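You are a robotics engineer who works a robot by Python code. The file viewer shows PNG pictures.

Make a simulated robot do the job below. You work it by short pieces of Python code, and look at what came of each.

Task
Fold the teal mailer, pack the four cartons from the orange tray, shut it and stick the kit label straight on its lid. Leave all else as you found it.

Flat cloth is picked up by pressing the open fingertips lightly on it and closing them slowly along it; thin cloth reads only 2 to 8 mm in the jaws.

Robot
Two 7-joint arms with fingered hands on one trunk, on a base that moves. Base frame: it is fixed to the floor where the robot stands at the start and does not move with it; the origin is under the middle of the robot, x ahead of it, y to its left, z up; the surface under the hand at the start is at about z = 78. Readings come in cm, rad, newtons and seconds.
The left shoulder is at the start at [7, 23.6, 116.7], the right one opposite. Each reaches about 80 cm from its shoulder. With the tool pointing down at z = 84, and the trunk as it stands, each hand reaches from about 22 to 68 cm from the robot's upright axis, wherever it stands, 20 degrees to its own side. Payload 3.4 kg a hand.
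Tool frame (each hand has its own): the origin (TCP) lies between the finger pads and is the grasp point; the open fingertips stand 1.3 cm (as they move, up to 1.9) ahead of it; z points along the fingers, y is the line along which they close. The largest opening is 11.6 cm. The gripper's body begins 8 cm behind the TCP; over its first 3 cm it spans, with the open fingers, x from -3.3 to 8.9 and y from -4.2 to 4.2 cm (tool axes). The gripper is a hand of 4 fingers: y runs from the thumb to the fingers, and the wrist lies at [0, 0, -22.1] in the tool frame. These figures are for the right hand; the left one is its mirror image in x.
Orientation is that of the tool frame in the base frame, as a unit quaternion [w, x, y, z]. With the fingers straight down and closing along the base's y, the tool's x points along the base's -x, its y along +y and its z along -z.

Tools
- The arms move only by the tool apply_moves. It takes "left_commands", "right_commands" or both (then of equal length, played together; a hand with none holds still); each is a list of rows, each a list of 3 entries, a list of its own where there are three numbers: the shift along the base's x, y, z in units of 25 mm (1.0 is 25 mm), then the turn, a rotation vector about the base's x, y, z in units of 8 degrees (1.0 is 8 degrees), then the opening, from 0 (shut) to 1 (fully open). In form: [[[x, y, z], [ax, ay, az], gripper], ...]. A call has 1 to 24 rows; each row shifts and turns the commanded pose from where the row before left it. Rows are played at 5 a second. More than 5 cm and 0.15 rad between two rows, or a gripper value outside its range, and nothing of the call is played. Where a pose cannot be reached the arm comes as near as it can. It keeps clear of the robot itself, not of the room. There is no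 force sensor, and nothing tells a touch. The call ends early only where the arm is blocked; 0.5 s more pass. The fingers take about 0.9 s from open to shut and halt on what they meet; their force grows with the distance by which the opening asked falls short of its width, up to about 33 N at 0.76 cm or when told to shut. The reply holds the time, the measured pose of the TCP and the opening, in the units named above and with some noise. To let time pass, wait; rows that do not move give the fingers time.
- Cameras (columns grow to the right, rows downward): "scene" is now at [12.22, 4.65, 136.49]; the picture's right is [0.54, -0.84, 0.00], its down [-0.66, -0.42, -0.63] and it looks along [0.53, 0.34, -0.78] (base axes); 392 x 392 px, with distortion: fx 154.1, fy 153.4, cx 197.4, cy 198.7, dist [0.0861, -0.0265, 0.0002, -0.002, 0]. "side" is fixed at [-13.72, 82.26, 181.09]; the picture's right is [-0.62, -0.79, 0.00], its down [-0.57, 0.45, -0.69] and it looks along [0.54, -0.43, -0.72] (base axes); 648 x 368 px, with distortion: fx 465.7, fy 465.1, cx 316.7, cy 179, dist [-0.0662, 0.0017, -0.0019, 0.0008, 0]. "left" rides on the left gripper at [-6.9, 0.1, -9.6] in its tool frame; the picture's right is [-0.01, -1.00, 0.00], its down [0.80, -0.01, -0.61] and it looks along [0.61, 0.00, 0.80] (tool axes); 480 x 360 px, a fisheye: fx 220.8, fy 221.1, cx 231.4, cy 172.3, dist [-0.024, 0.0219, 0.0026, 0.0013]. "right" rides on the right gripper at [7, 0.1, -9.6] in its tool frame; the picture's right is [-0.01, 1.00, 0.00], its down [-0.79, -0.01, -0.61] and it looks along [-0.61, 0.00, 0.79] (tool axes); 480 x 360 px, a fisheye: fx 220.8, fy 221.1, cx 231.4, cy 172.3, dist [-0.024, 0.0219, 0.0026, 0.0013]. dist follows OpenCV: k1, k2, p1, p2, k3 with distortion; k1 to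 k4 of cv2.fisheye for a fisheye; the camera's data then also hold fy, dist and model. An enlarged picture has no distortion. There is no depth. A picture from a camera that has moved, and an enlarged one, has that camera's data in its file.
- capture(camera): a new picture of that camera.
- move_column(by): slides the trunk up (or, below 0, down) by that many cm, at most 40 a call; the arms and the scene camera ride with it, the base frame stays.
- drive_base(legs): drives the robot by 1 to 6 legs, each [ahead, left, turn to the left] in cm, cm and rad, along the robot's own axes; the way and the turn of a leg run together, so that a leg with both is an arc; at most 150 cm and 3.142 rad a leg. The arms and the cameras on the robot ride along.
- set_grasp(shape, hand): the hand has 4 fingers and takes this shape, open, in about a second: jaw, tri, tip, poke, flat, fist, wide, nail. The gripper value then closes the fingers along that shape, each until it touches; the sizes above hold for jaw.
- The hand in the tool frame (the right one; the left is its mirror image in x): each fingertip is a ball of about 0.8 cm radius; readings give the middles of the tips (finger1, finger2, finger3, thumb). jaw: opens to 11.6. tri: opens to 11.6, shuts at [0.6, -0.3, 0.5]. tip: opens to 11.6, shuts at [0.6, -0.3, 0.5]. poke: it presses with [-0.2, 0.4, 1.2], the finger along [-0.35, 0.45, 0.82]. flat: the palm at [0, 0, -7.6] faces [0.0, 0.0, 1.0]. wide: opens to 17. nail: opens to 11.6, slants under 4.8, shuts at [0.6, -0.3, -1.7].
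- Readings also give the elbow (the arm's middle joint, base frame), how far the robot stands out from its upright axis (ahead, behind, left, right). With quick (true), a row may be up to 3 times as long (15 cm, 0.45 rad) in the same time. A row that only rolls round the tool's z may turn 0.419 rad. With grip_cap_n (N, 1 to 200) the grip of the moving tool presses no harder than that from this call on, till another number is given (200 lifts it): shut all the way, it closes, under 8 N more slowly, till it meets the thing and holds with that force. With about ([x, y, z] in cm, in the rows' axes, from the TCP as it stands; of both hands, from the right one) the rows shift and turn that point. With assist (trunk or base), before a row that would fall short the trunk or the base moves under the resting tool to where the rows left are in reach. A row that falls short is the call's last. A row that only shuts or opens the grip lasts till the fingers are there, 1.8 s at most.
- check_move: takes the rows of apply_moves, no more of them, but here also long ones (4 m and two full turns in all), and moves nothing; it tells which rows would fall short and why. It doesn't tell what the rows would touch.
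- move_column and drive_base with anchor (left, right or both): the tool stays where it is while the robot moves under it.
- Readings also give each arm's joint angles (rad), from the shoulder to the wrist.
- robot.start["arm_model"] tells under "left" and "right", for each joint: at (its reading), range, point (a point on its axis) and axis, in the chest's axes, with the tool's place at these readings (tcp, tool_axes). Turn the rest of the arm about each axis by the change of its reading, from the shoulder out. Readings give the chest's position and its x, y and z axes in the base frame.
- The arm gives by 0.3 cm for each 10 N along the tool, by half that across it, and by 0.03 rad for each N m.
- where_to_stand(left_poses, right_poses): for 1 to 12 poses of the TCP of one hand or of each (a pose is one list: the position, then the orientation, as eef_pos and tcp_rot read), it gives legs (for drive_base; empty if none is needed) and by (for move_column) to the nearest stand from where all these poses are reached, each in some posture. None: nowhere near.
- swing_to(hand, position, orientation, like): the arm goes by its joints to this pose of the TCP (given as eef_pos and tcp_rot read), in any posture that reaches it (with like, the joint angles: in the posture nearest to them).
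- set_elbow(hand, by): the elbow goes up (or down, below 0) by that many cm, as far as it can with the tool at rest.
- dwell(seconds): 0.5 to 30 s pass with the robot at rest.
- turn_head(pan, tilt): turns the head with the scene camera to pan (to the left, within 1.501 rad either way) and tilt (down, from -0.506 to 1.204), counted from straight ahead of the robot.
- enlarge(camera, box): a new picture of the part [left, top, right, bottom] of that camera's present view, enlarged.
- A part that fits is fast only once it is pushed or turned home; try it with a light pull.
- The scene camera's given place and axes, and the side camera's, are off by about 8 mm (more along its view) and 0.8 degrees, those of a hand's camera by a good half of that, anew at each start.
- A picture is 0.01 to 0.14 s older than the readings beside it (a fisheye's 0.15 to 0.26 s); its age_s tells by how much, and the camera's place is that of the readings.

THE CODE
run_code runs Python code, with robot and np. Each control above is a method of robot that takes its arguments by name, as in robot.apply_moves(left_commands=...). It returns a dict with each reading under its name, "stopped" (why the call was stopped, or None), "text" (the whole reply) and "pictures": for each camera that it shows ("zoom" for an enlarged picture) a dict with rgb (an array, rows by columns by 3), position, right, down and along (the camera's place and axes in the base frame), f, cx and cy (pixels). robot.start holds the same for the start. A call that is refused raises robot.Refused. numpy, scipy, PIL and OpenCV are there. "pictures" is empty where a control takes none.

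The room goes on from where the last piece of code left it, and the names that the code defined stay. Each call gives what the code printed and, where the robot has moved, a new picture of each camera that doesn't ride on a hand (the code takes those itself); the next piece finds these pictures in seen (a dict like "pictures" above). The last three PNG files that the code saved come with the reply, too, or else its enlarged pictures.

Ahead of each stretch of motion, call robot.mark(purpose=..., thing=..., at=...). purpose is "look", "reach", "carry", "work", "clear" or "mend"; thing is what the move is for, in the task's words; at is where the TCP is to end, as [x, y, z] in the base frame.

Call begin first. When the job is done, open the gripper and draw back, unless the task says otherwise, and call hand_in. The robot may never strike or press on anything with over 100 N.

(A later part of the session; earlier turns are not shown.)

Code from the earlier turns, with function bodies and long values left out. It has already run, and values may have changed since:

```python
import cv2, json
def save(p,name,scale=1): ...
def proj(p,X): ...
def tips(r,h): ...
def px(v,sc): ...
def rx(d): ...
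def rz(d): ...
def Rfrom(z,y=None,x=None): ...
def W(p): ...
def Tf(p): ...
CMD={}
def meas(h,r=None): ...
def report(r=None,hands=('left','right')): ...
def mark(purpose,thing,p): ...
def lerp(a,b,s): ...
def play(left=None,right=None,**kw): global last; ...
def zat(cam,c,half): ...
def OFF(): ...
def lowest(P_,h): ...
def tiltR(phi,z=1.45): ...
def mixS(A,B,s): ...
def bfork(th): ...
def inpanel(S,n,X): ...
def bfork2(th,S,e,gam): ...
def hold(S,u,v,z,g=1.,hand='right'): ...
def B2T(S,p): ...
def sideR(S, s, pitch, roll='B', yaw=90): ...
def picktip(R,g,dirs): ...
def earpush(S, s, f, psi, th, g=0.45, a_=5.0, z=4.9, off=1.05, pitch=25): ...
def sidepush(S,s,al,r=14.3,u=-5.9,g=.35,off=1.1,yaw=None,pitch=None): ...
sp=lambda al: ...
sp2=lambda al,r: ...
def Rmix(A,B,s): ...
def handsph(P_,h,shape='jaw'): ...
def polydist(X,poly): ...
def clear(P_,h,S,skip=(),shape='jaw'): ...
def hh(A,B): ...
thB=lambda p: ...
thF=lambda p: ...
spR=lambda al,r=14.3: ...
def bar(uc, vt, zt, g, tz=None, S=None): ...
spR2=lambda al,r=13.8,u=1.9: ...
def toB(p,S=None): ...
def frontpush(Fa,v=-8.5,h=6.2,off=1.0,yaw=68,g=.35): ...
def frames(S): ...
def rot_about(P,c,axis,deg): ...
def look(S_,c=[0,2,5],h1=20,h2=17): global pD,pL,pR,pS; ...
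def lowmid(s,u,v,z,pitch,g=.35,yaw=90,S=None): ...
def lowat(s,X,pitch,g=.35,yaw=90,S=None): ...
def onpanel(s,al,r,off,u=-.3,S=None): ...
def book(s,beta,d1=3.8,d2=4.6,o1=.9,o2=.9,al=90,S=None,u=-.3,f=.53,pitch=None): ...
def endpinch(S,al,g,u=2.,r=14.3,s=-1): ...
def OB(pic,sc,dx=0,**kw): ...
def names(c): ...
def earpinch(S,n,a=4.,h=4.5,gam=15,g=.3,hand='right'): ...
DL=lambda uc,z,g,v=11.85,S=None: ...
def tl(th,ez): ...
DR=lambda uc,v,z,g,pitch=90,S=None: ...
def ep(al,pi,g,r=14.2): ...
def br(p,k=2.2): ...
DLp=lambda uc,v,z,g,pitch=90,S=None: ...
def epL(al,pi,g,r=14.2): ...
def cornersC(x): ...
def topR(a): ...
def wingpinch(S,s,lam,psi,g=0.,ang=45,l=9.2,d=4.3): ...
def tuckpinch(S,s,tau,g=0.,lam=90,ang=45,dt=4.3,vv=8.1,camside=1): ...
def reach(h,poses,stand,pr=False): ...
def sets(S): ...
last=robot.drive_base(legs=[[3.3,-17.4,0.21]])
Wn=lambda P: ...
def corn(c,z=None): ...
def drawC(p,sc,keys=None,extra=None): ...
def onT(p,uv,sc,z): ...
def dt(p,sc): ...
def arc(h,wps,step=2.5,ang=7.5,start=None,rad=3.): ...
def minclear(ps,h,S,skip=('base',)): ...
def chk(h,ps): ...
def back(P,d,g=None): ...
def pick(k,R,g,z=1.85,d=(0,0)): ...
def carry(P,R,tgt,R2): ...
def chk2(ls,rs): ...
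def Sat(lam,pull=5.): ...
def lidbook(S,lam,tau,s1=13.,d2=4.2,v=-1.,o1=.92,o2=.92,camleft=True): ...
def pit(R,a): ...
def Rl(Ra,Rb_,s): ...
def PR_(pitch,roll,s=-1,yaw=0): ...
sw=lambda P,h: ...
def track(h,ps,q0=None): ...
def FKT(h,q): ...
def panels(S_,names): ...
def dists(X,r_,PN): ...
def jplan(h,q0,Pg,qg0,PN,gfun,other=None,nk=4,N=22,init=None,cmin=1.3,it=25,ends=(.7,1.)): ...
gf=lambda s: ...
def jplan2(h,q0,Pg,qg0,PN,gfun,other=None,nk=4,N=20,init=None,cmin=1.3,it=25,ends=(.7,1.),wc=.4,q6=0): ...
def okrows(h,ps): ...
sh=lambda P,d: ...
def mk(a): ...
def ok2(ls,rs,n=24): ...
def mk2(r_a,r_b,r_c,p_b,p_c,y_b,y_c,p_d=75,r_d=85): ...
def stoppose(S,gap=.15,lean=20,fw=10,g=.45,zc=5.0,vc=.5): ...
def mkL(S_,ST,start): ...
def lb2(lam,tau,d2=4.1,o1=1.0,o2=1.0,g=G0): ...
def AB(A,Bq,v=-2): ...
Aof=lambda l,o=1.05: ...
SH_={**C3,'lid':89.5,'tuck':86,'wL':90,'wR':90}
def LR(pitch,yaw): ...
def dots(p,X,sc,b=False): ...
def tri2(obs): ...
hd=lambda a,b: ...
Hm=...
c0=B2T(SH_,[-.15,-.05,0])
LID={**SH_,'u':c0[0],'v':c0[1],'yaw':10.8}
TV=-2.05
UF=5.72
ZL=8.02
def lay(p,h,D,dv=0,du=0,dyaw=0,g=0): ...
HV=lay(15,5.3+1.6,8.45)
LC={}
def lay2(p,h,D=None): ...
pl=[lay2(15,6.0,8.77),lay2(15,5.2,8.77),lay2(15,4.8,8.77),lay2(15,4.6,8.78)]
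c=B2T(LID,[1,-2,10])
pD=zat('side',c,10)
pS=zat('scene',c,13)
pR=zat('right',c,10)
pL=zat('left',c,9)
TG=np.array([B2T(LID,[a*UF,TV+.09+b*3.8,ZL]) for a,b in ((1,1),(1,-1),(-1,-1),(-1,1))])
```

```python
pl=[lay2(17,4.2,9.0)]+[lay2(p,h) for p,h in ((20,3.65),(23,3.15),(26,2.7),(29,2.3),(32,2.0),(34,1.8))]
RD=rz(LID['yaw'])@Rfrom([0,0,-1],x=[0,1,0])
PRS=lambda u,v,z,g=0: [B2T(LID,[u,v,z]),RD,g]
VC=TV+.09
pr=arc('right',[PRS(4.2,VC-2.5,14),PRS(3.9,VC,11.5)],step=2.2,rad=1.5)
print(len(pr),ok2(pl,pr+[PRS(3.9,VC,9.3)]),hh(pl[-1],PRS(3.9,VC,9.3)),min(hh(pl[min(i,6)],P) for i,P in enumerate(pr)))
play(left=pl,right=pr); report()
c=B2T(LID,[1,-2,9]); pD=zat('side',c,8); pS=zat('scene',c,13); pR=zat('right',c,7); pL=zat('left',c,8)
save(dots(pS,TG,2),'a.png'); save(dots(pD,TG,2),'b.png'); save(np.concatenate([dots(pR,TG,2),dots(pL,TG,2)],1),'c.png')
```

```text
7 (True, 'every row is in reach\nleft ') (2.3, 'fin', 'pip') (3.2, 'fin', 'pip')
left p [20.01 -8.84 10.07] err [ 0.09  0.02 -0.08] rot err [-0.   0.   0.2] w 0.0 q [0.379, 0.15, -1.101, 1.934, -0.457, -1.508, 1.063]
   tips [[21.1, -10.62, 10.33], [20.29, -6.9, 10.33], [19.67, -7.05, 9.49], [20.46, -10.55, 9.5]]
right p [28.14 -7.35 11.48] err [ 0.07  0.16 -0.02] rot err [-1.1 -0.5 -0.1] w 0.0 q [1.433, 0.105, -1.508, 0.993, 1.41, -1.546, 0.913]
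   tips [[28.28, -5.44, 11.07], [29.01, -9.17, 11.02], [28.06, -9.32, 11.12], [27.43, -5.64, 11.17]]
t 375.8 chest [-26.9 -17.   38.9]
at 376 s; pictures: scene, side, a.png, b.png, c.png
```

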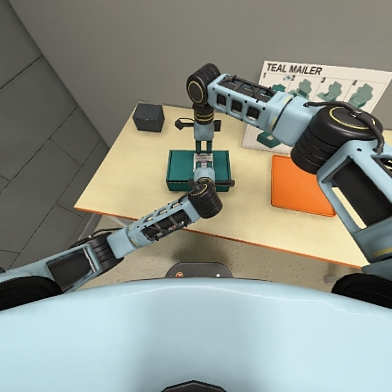

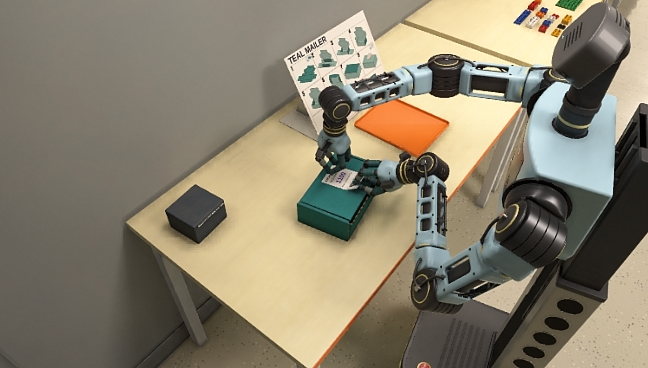

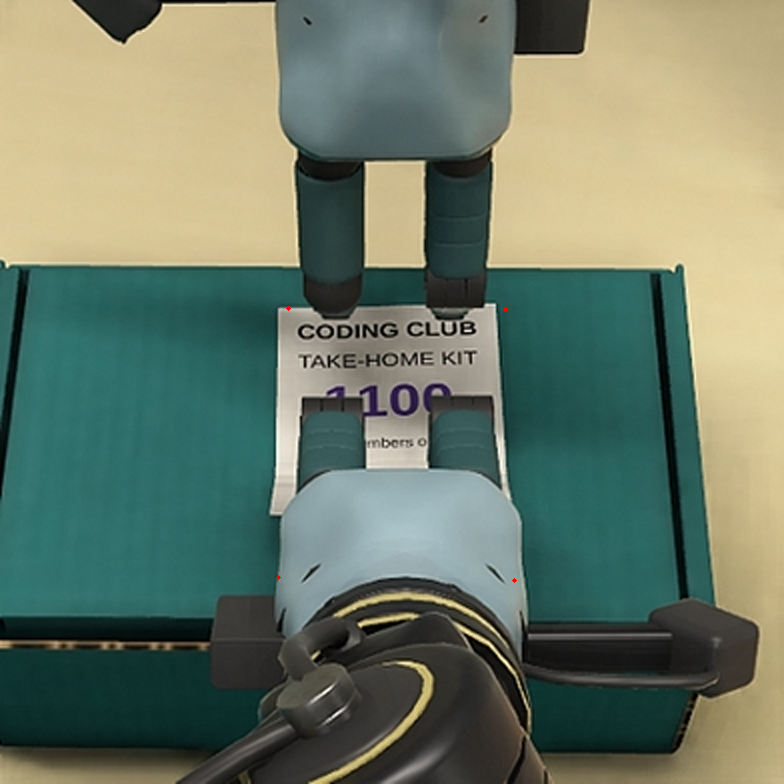

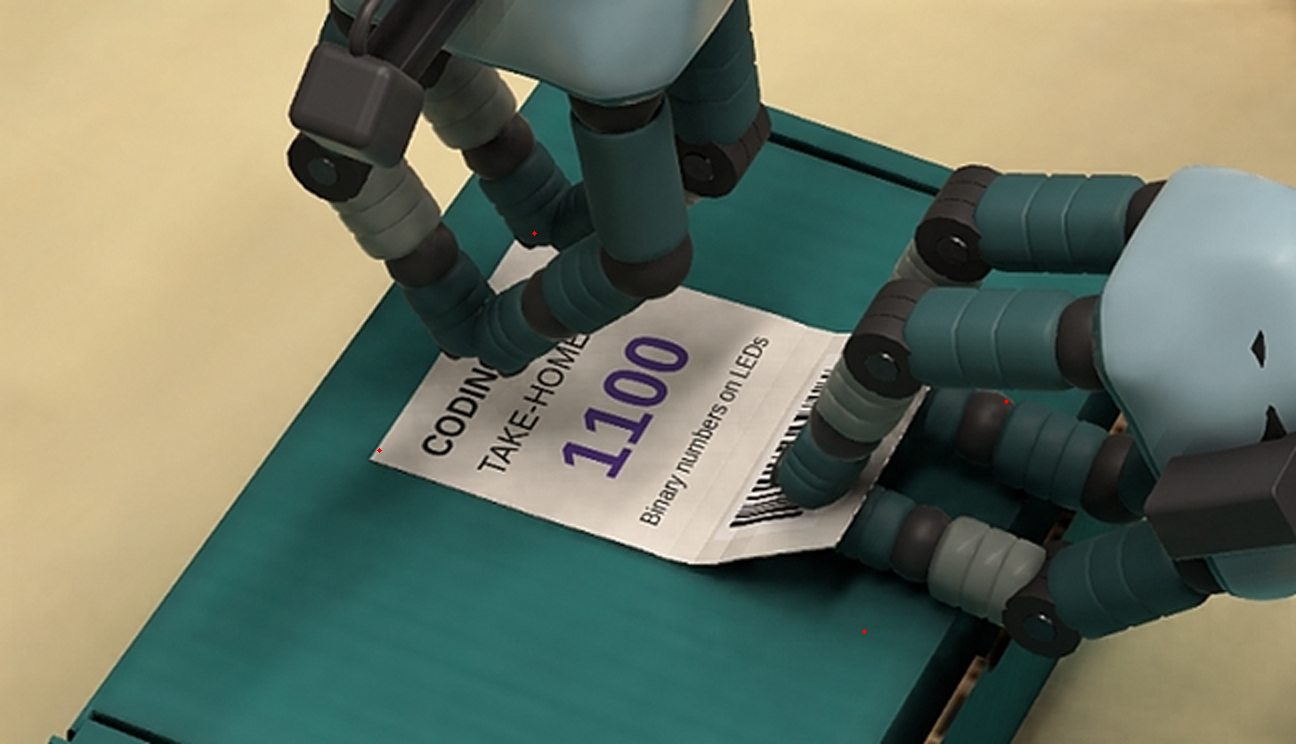

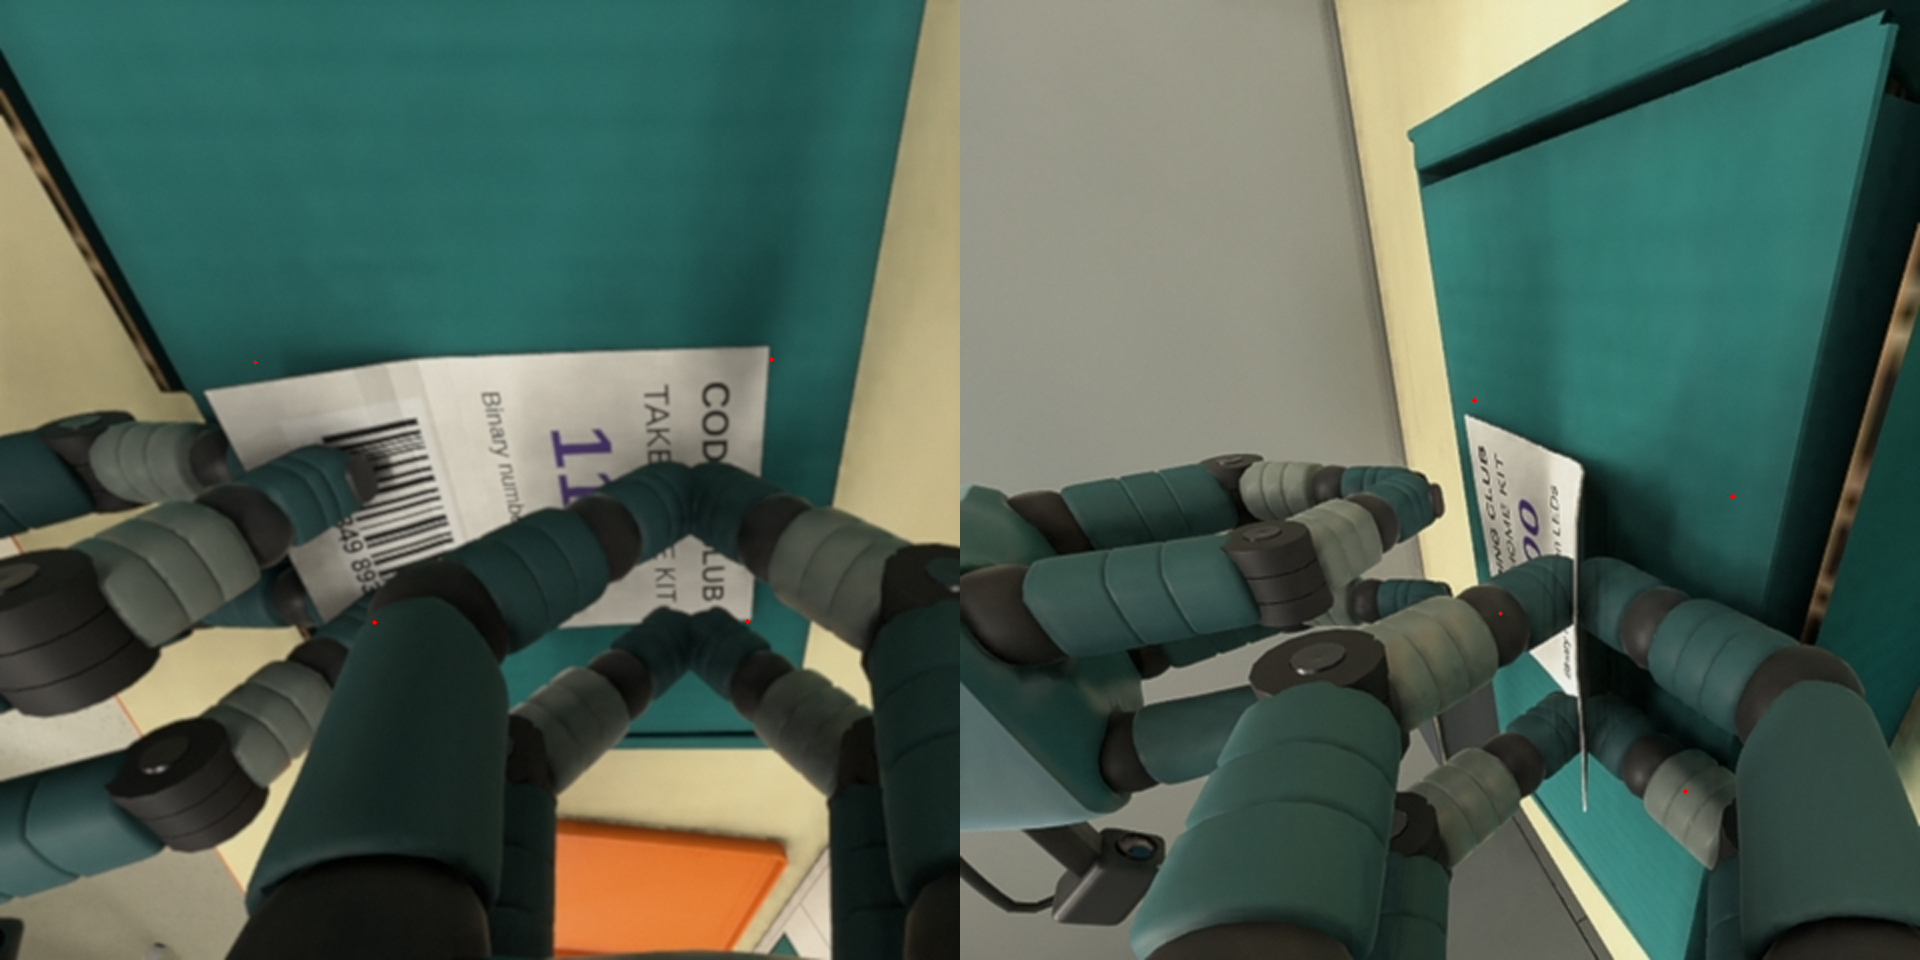

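```python
def fitline(p,a,b,sc=2,n=14,w=7,ch=0,z=8.03):
    im=cv2.resize(p['rgb'],None,fx=sc,fy=sc,interpolation=cv2.INTER_CUBIC).astype(float)[:,:,ch]
    from scipy.ndimage import map_coordinates
    a=np.array(a,float);b=np.array(b,float);d=(b-a)/np.linalg.norm(b-a);nn=np.array([-d[1],d[0]]);Q=[]
    for t in np.linspace(.06,.94,n):
        s=np.linspace(-w,w,8*w+1); P=a+(b-a)*t+s[:,None]*nn
        v=np.mean([map_coordinates(im,(P+k*d)[:,::-1].T,order=1) for k in (-2,-1,0,1,2)],0); g=np.abs(np.gradient(v)); g=np.clip(g-.5*g.max(),0,None)
        Q.append(toB(onT(p,a+(b-a)*t+(s*g).sum()/g.sum()*nn,sc,z),LID)[:2])
    Q=np.array(Q); c=Q.mean(0); V=np.linalg.svd(Q-c)[2][0]; ang=(np.degrees(np.arctan2(V[1],V[0]))+45)%90-45
    return c.round(2),round(ang,2)
print('scene label far',fitline(pS,(279,308),(305,307)),fitline(pS,(362,306),(425,305)),'left',fitline(pS,(279,308),(276,440)),'right',fitline(pS,(495,304),(503,440)))
print('scene corners',toB(onT(pS,(279,308),2,8.03),LID).round(2),toB(onT(pS,(495,304),2,8.03),LID).round(2))
print('scene lid back',fitline(pS,(40,267),(290,267)),fitline(pS,(500,268),(640,269)),'front',fitline(pS,(5,617),(205,620),ch=1),'right',fitline(pS,(651,274),(678,590),ch=1,w=4),'left',fitline(pS,(28,270),(3,505),ch=1,w=4))
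print('side label left',fitline(pD,(370,459),(660,556)),'far',fitline(pD,(370,459),(440,355)),'lid left',fitline(pD,(95,712),(180,742),ch=1,w=4),'lid back',fitline(pD,(80,718),(390,290)))
print('right cam label left',fitline(pR,(430,357),(769,346)),'far',fitline(pR,(769,346),(762,470)),'lid back',fitline(pR,(924,5),(832,500)),'front',fitline(pR,(10,40),(170,350),ch=1))
```

```text
scene label far (array([5.73, 1.7 ]), np.float64(0.62)) (array([ 5.85, -1.86]), np.float64(2.77)) left (array([2.73, 2.14]), np.float64(1.05)) right (array([ 2.9, -5.5]), np.float64(1.26))
scene corners [5.69 2.15 8.03] [ 5.95 -5.42  8.03]
scene lid back (array([7.64, 6.28]), np.float64(0.2)) (array([ 7.66, -8.11]), np.float64(0.02)) front (array([-7.29,  7.3 ]), np.float64(0.23)) right (array([  0.43, -10.97]), np.float64(0.45)) left (array([ 2.09, 11.12]), np.float64(-0.06))
side label left (array([2.36, 2.03]), np.float64(2.78)) far (array([5.82, 0.42]), np.float64(1.31)) lid left (array([ 6.53, 11.22]), np.float64(0.8)) lid back (array([7.79, 4.61]), np.float64(0.09))
right cam label left (array([1.94, 2.02]), np.float64(1.54)) far (array([5.68, 0.73]), np.float64(1.15)) lid back (array([7.68, 3.53]), np.float64(-0.04)) front (array([-7.48,  4.7 ]), np.float64(-3.54))
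at 376 s; pictures: none, as the robot has not moved
```

```python
L0=CMD['left']; cpin=L0[0]+.45*L0[1][:,2]
L1=rot_about(L0,cpin,[0,0,1],-1.25); L1[0]=L1[0]+rz(LID['yaw'])@[-.05,-.04,0]
play(left=[lerp(L0,L1,.5),L1]); report(hands=['left'])
pD=zat('side',c,8); pS=zat('scene',c,13); pR=zat('right',c,7)
save(dots(pS,TG,2),'a.png'); save(dots(pD,TG,2),'b.png'); save(dots(pR,TG,2),'c.png')
```

```text
left p [19.9  -8.98 10.12] err [ 0.03 -0.08 -0.03] rot err [-0.   0.2  0.3] w 0.0 q [0.379, 0.161, -1.1, 1.946, -0.445, -1.497, 1.051]
   tips [[20.95, -10.78, 10.38], [20.17, -6.99, 10.24], [19.6, -7.18, 9.54], [20.32, -10.7, 9.55]]
t 377.4 chest [-26.9 -16.9  38.9]
at 377 s; pictures: scene, side, a.png, b.png, c.png
```

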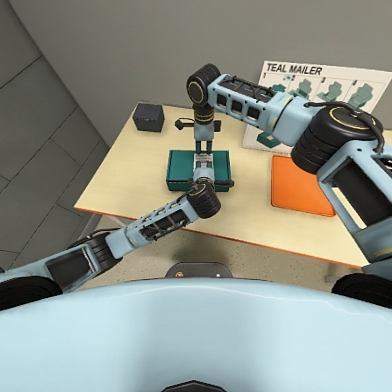

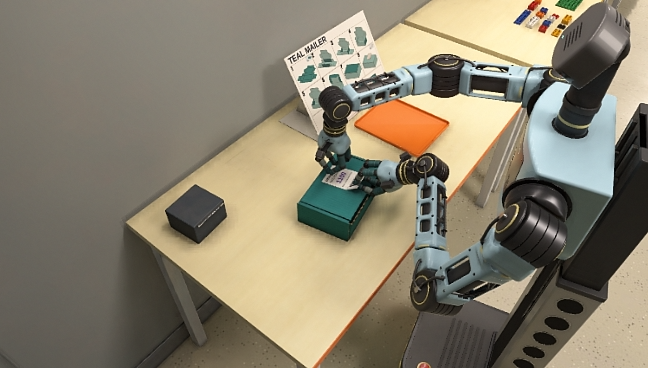

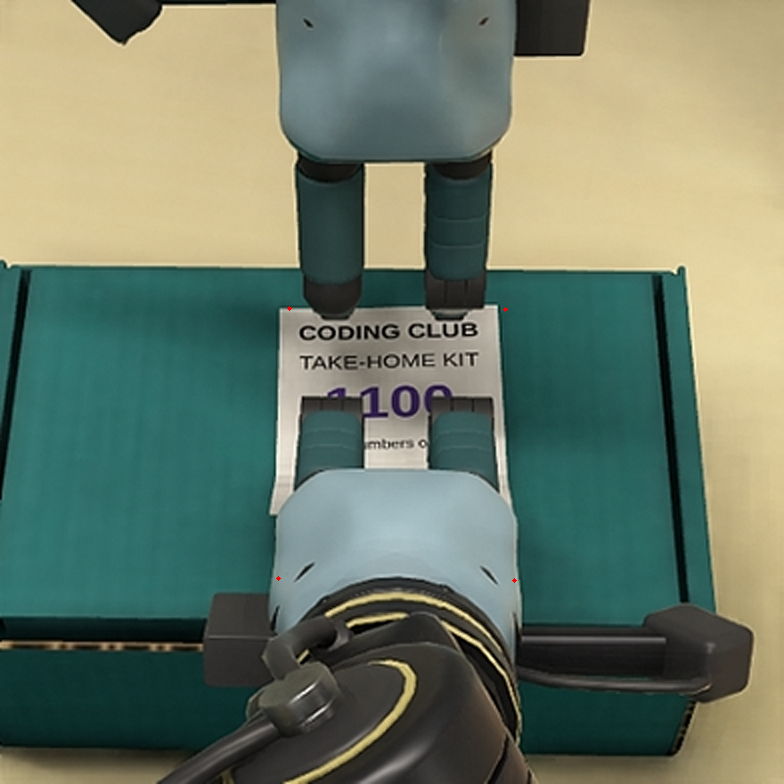

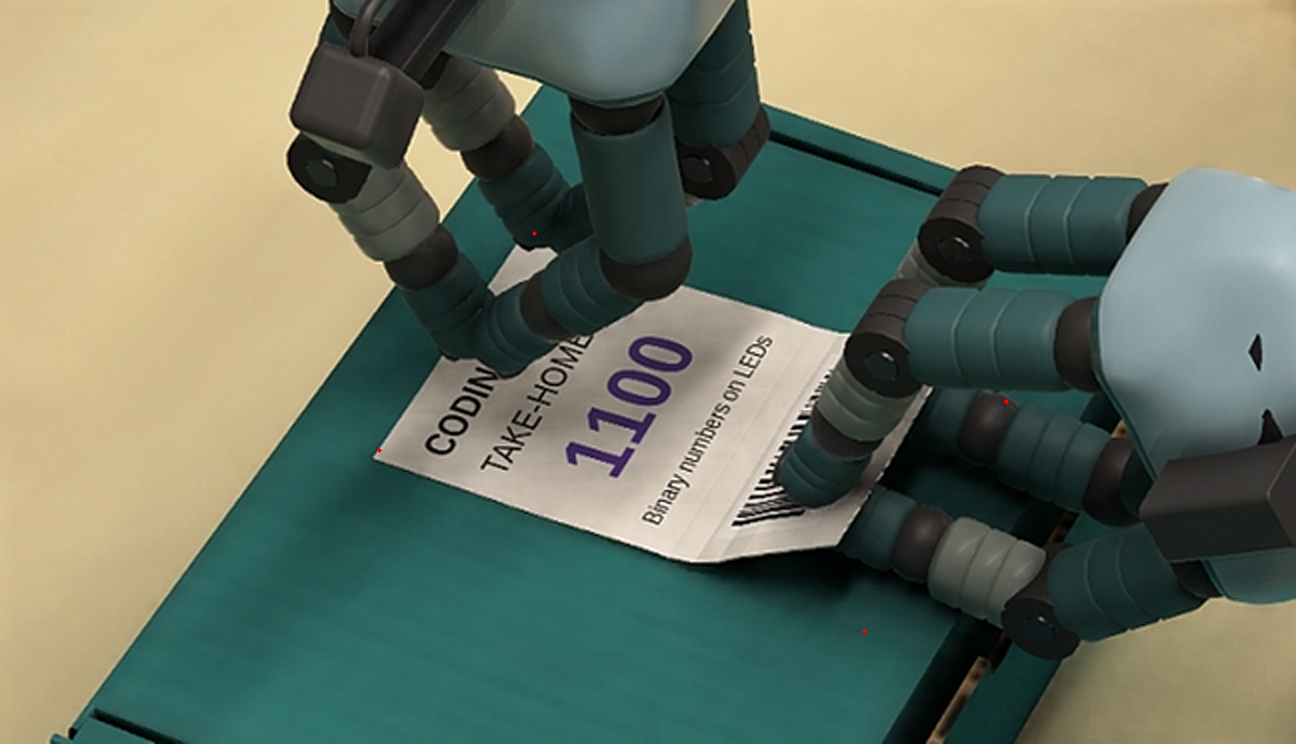

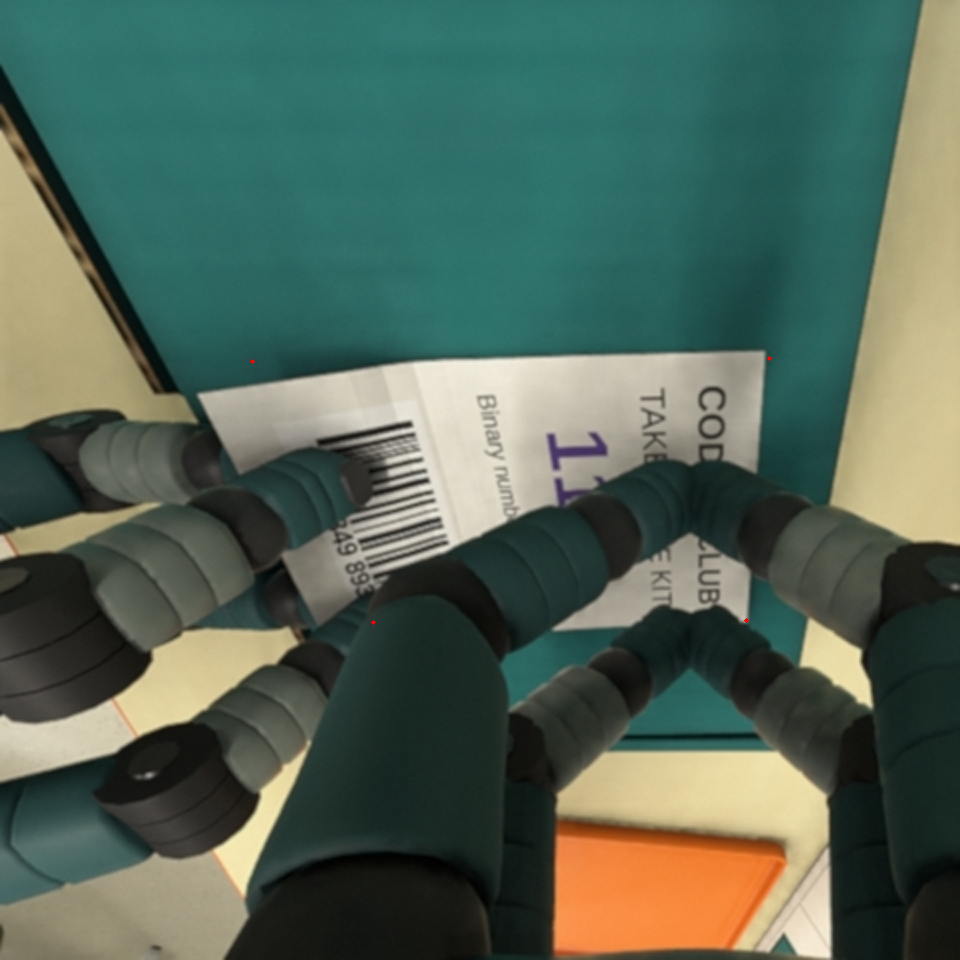

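```python
mark('work','kit label',PRS(3.9,VC,9.3)[0])
RD=rz(LID['yaw'])@rx(1.0)@Rfrom([0,0,-1],x=[0,1,0])
play(right=[PRS(3.8,VC,z_) for z_ in (10.5,9.9,9.55,9.3,9.3)]); report()
pD=zat('side',c,8); pL=zat('left',c,8)
save(dots(pD,TG,2),'b.png'); save(dots(pL,TG,2),'c.png')
```

```text
left p [20.01 -8.86 10.06] err [ 0.14  0.03 -0.09] rot err [0.1 0.2 0.4] w 0.0 q [0.379, 0.159, -1.1, 1.941, -0.445, -1.496, 1.051]
   tips [[21.07, -10.66, 10.31], [20.28, -6.87, 10.19], [19.62, -7.0, 9.46], [20.43, -10.58, 9.49]]
right p [28.08 -7.34  9.57] err [0.11 0.19 0.27] rot err [-1.2 -0.5 -0. ] w 0.0 q [1.393, 0.108, -1.51, 0.983, 1.393, -1.504, 0.901]
   tips [[28.22, -5.42, 9.19], [28.96, -9.15, 9.08], [28.01, -9.29, 9.18], [27.37, -5.62, 9.29]]
t 378.6 chest [-26.9 -17.   38.9]
at 379 s; pictures: scene, side, b.png, c.png
```

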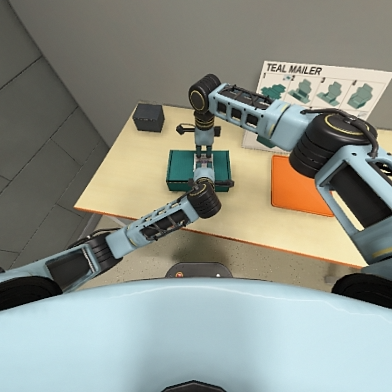

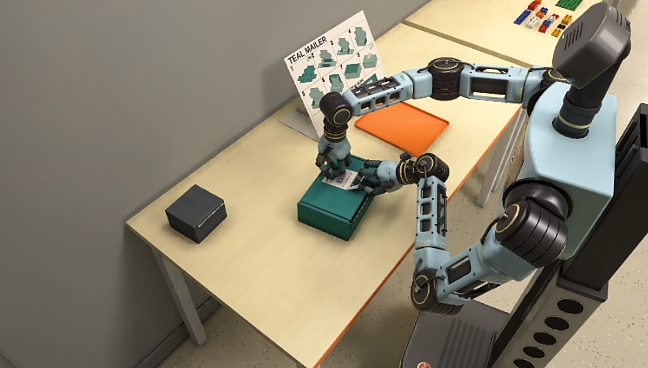

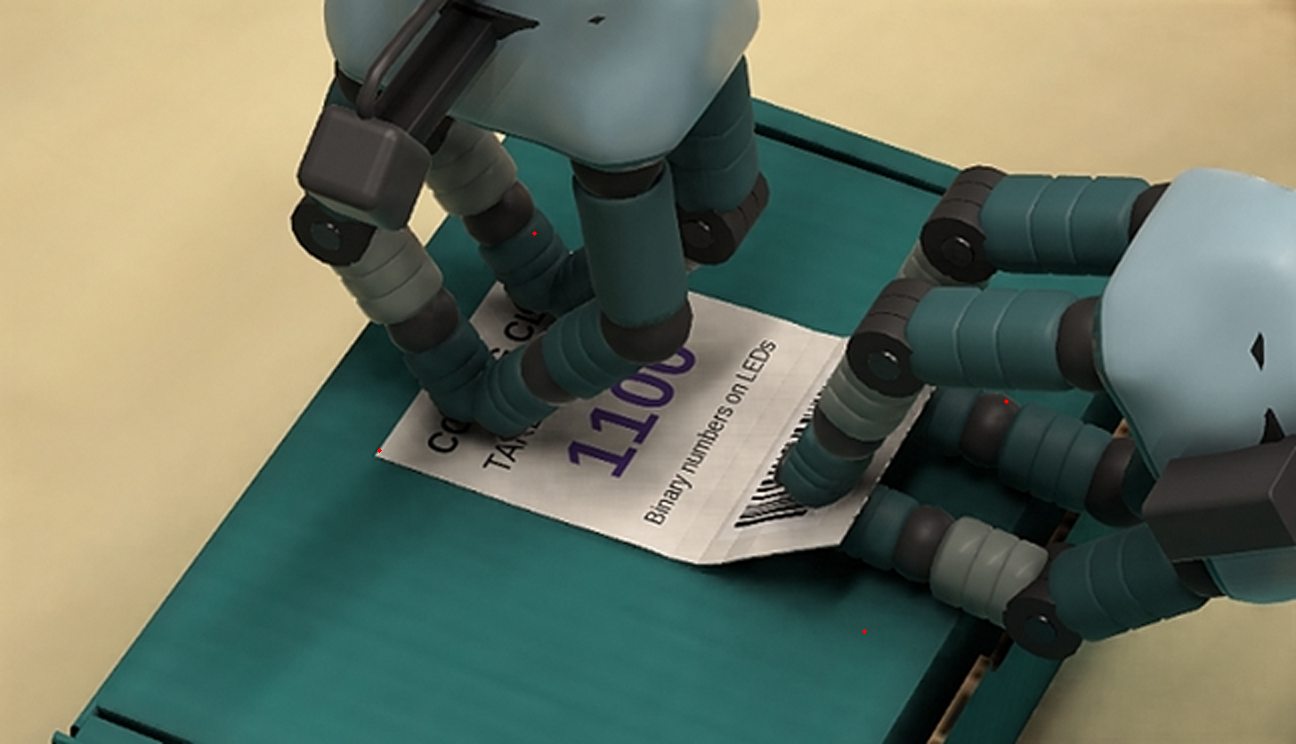

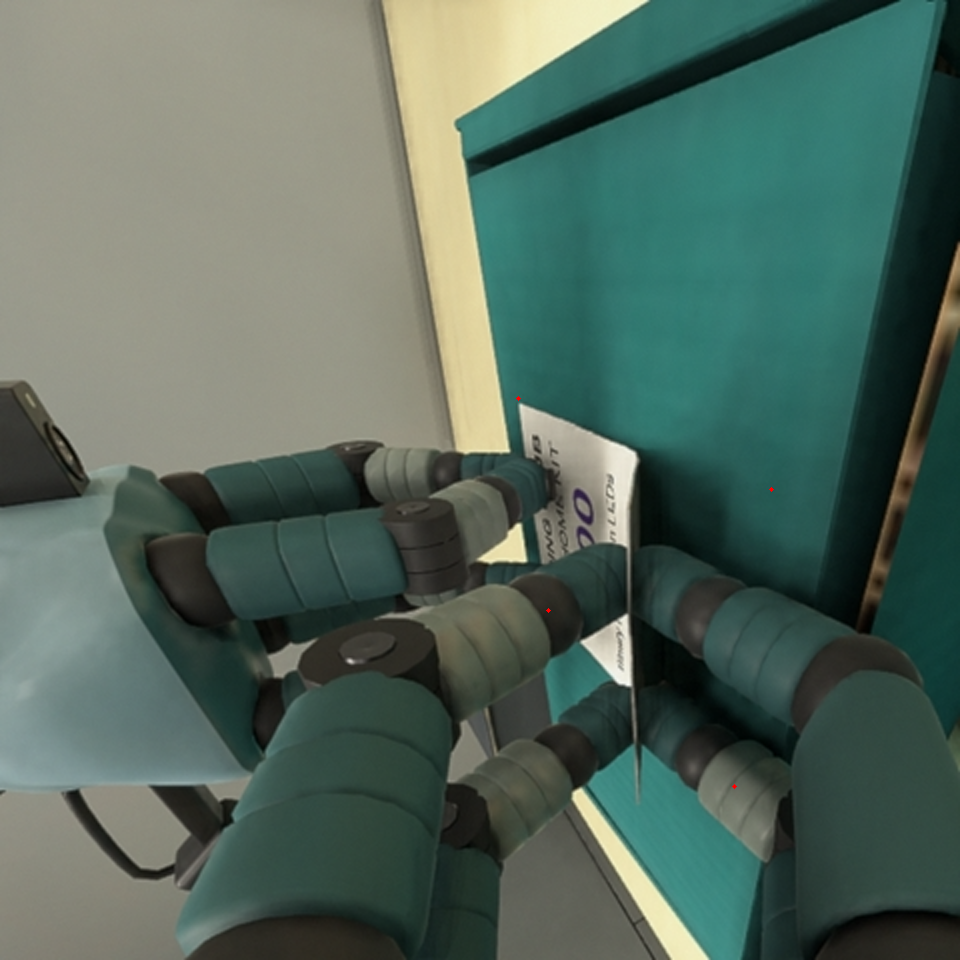

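```python
L0=CMD['left']; eu=rz(LID['yaw'])@np.array([1,0,0.])
pl=[[L0[0]+[0,0,.15],L0[1],.08],[L0[0]+[0,0,.45]-.2*eu,L0[1],.08],[L0[0]+[0,0,.45]-1.2*eu,L0[1],.08],[L0[0]+[0,0,.45]-2.5*eu,L0[1],.08],[L0[0]+[0,0,.7]-4.2*eu,L0[1],.08]]
print(okrows('left',pl))
mark('clear','kit label',pl[-1][0])
play(left=pl); report()
pD=zat('side',c,8); pL=zat('left',c,8); pS=zat('scene',c,13)
save(dots(pS,TG,2),'a.png'); save(dots(pD,TG,2),'b.png'); save(dots(pL,TG,2),'c.png')
```

```text
(True, 'every row is in reach')
left p [ 15.93 -10.01  10.87] err [ 0.19 -0.33  0.02] rot err [-0.2  0.2  0.3] w 0.92 q [0.311, 0.178, -1.161, 2.063, -0.524, -1.58, 1.056]
   tips [[16.59, -11.82, 11.08], [15.97, -8.04, 11.2], [15.32, -8.13, 10.15], [16.02, -11.95, 10.14]]
right p [28.   -7.42  9.28] err [ 0.03  0.11 -0.02] rot err [-1.2 -0.5 -0. ] w 0.0 q [1.389, 0.108, -1.511, 0.981, 1.393, -1.501, 0.899]
   tips [[28.13, -5.5, 8.9], [28.87, -9.23, 8.79], [27.93, -9.38, 8.89], [27.29, -5.7, 9.0]]
t 380.2 chest [-26.9 -16.9  38.9]
at 380 s; pictures: scene, side, a.png, b.png, c.png
```

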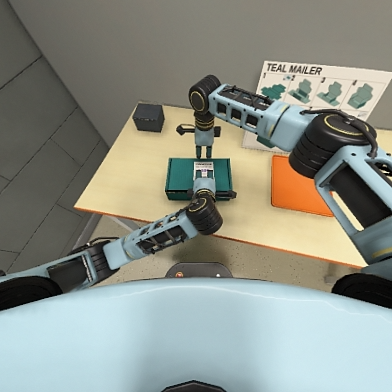

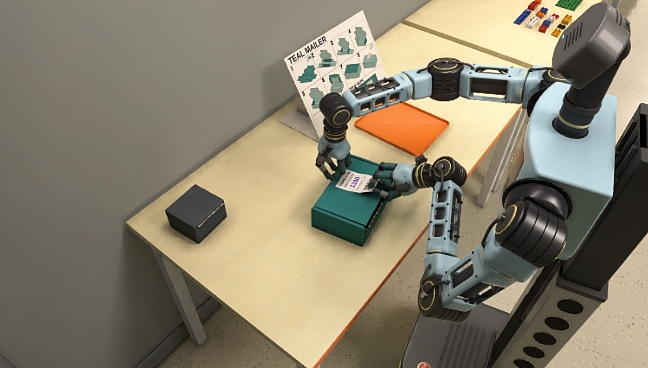

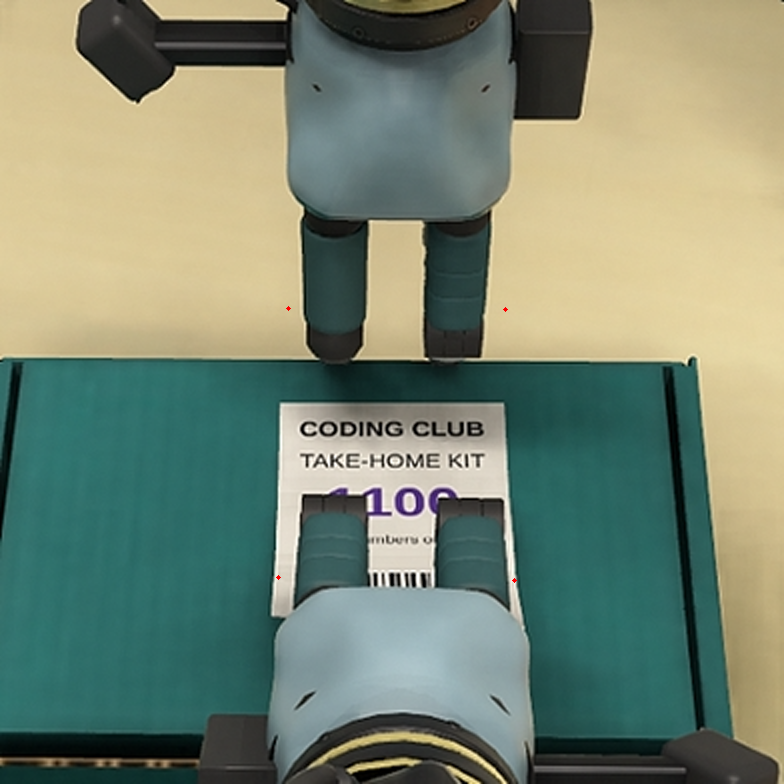

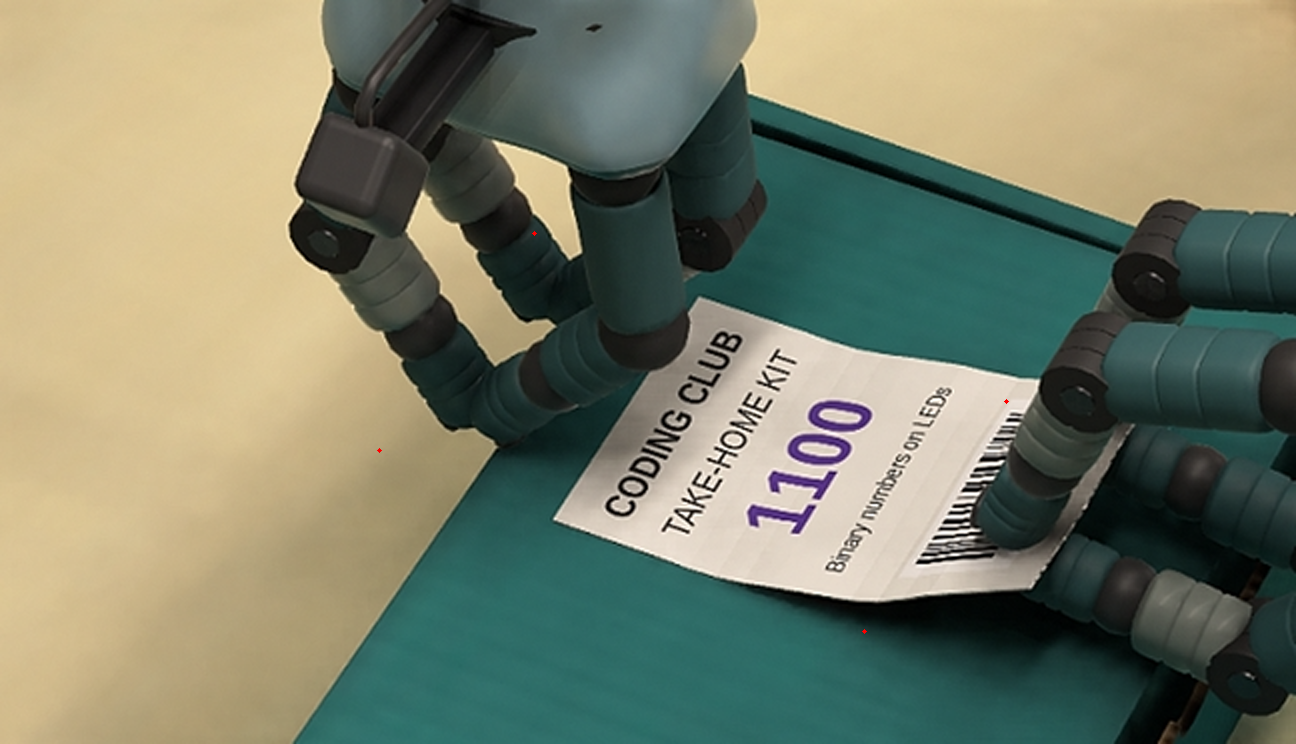

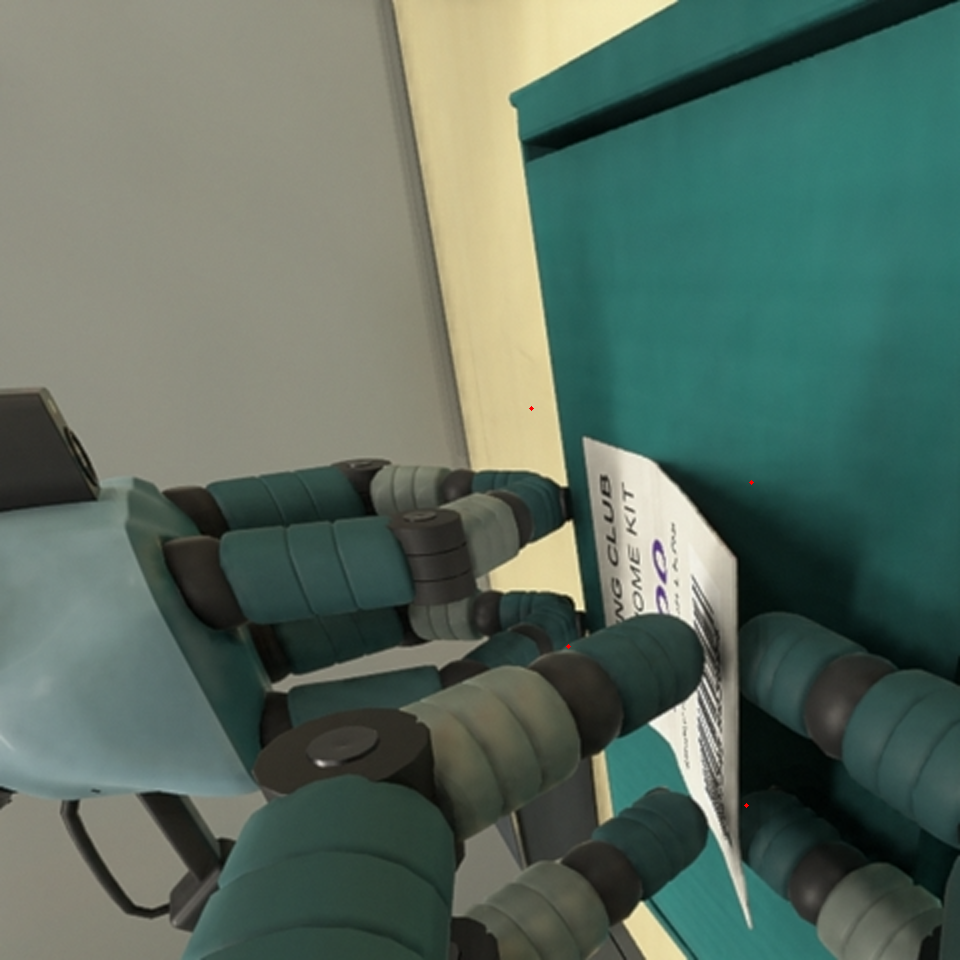

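```python
c2=B2T(LID,[-4,0,7]); pS=zat('scene',c2,14); pD=zat('side',c2,13); pL=zat('left',B2T(LID,[-7,-2,10]),4); pR=zat('right',B2T(LID,[-5,-2,9]),6)
save(br(pS),'a.png',2); save(br(pD),'b.png',2); save(np.concatenate([br(pL),br(pR)],1),'c.png',1.8)
```

```text
at 380 s; pictures: a.png, b.png, c.png
```

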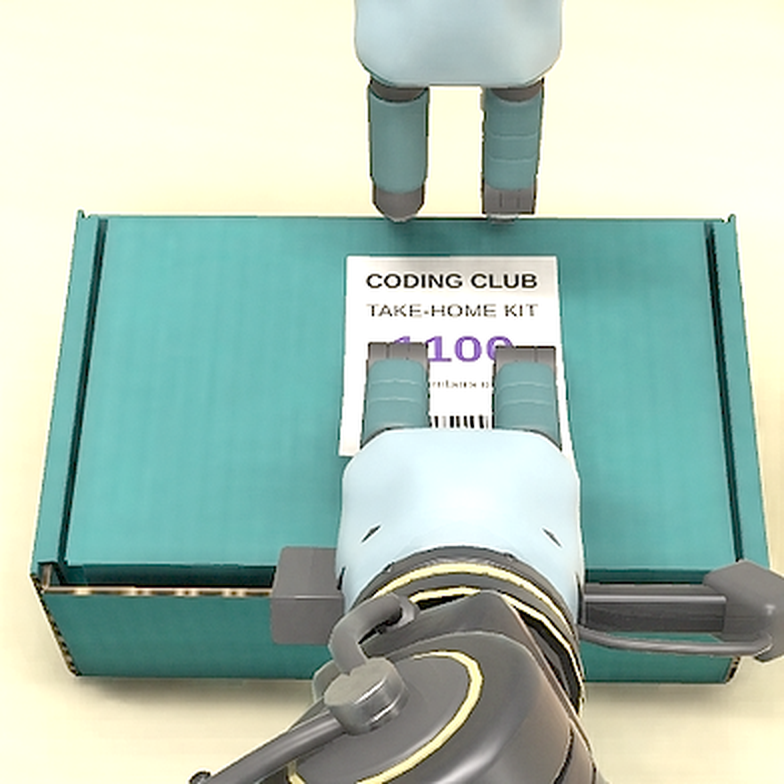

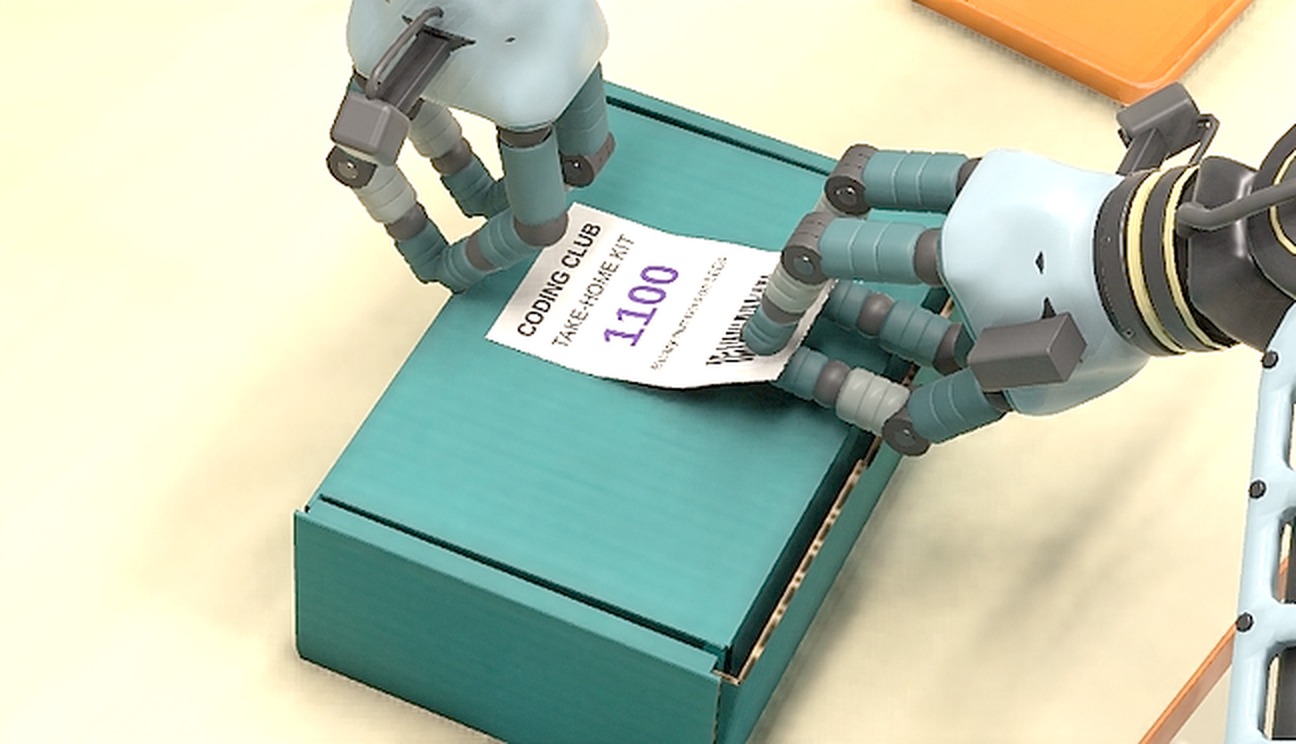

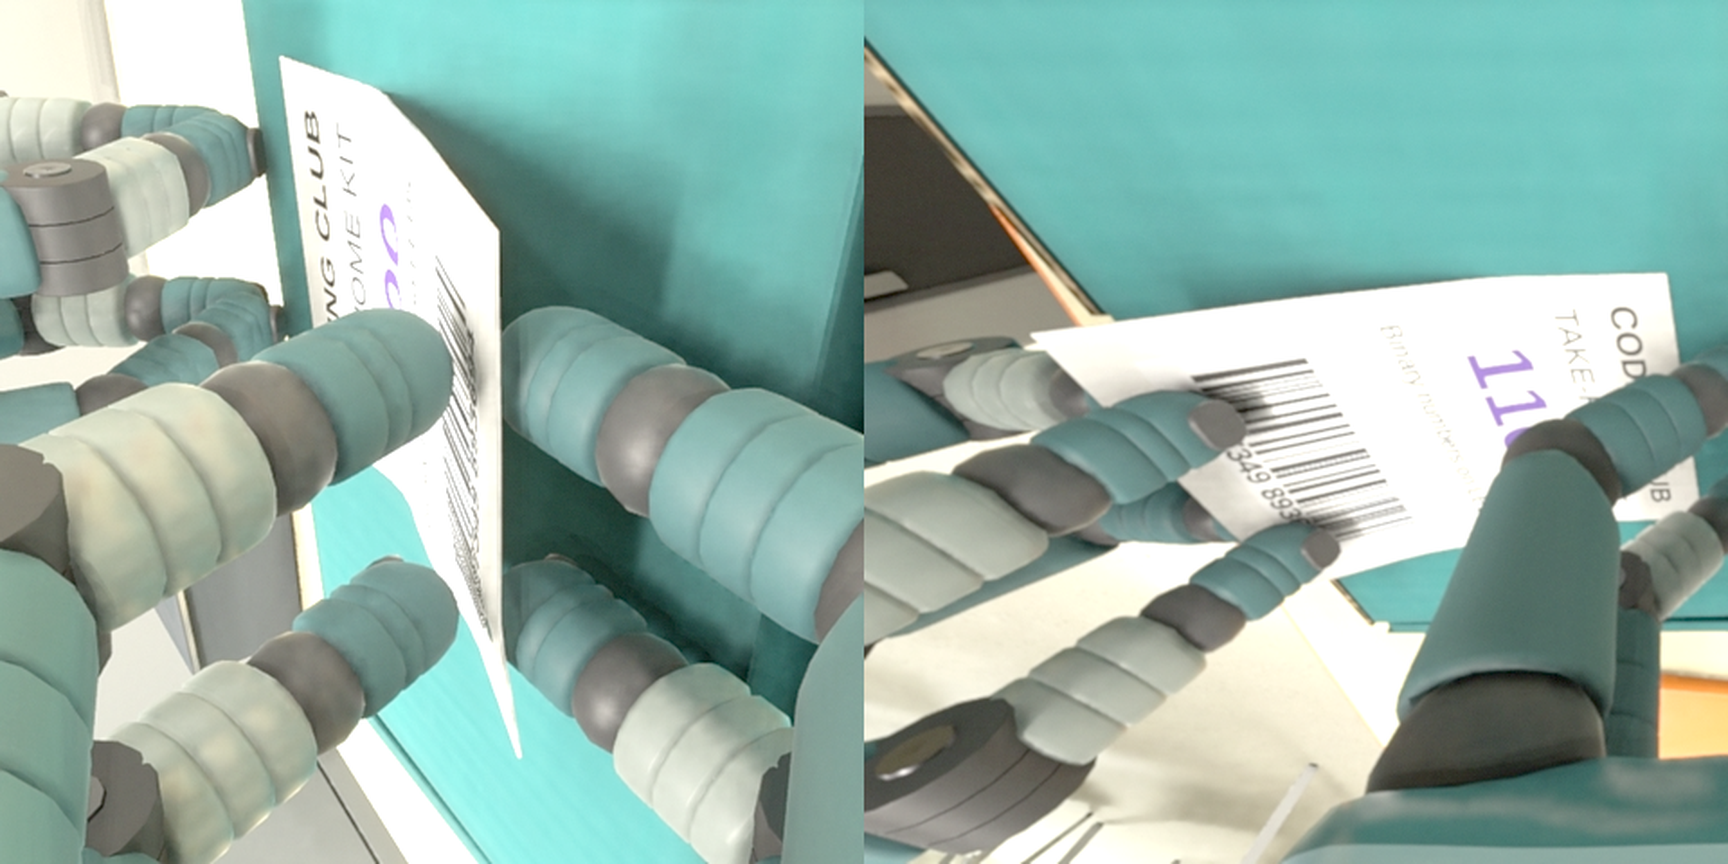

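```python
print(np.array(last['left_fingertips']).round(2),last['left_gripper_width'])
r=robot.capture(camera='left'); print(r['text'][:1500])
LD={}
for k,(a,b) in dict(BL=((107,219),(322,497)),FL=((69,564),(729,648))).items():
    X,rr=tri2([(pS,px(a,2)),(pD,px(b,2))]); LD[k]=X; print(k,toB(X,LID).round(2),rr)
print('BR',toB(onT(pS,(704,222),2,8.0),LID).round(2),'label far',toB(onT(pS,(346,255),2,8.03),LID).round(2),toB(onT(pS,(556,256),2,8.03),LID).round(2))
print(fitline(pS,(110,216),(360,218)),fitline(pS,(550,219),(700,221)),fitline(pS,(346,255),(556,256)))
print('FL label',toB(tri2([(pS,px((339,455),2)),(pD,px((774,380),2))])[0],LID).round(2))
```

```text
[[-1.9   0.35  0.16]
 [ 1.93  0.5   0.13]
 [ 1.96 -0.74  0.18]
 [-1.93 -0.75  0.21]] 0.92
taken
BL [ 3.26 11.02  7.84] [0.02, 0.02]
FL [-11.67  10.82   8.05] [0.0, 0.0]
BR [  3.22 -11.12   8.  ] label far [1.5  2.04 8.03] [ 1.54 -5.62  8.03]
(array([3.35, 6.23]), np.float64(0.22)) (array([ 3.37, -8.21]), np.float64(0.35)) (array([ 1.49, -1.79]), np.float64(0.88))
FL label [-9.21  1.83 11.03]
at 380 s; pictures: none, as the robot has not moved
```

```python
pL=zat('left',B2T(LID,[-7,-2,10]),4)
p_,R_=meas('left'); im=cv2.resize(pL['rgb'],None,fx=2,fy=2,interpolation=cv2.INTER_CUBIC).copy()
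for x in (-1.9,1.9):
    for y,col in ((1.26,(255,255,0)),(-1.26,(255,255,0)),(.5,(255,0,0)),(-.5,(255,0,0))):
        X=W(p_+R_@[x,y,.75]); q=(proj(pL,X)[0]+.5)*2-.5; rr=np.linalg.norm(proj(pL,X+.82*np.array(pL['right']))[0]-proj(pL,X)[0])*2
        cv2.circle(im,tuple(np.round(q).astype(int)),int(rr),col,1)
save(im,'a.png'); print({k:v for k,v in pL.items() if k not in ('rgb',)}.keys(),pL.get('age_s'))
```

```text
dict_keys(['position', 'right', 'down', 'along', 'f', 'cx', 'cy', 'age_s']) 0.215
at 380 s; pictures: a.png
```

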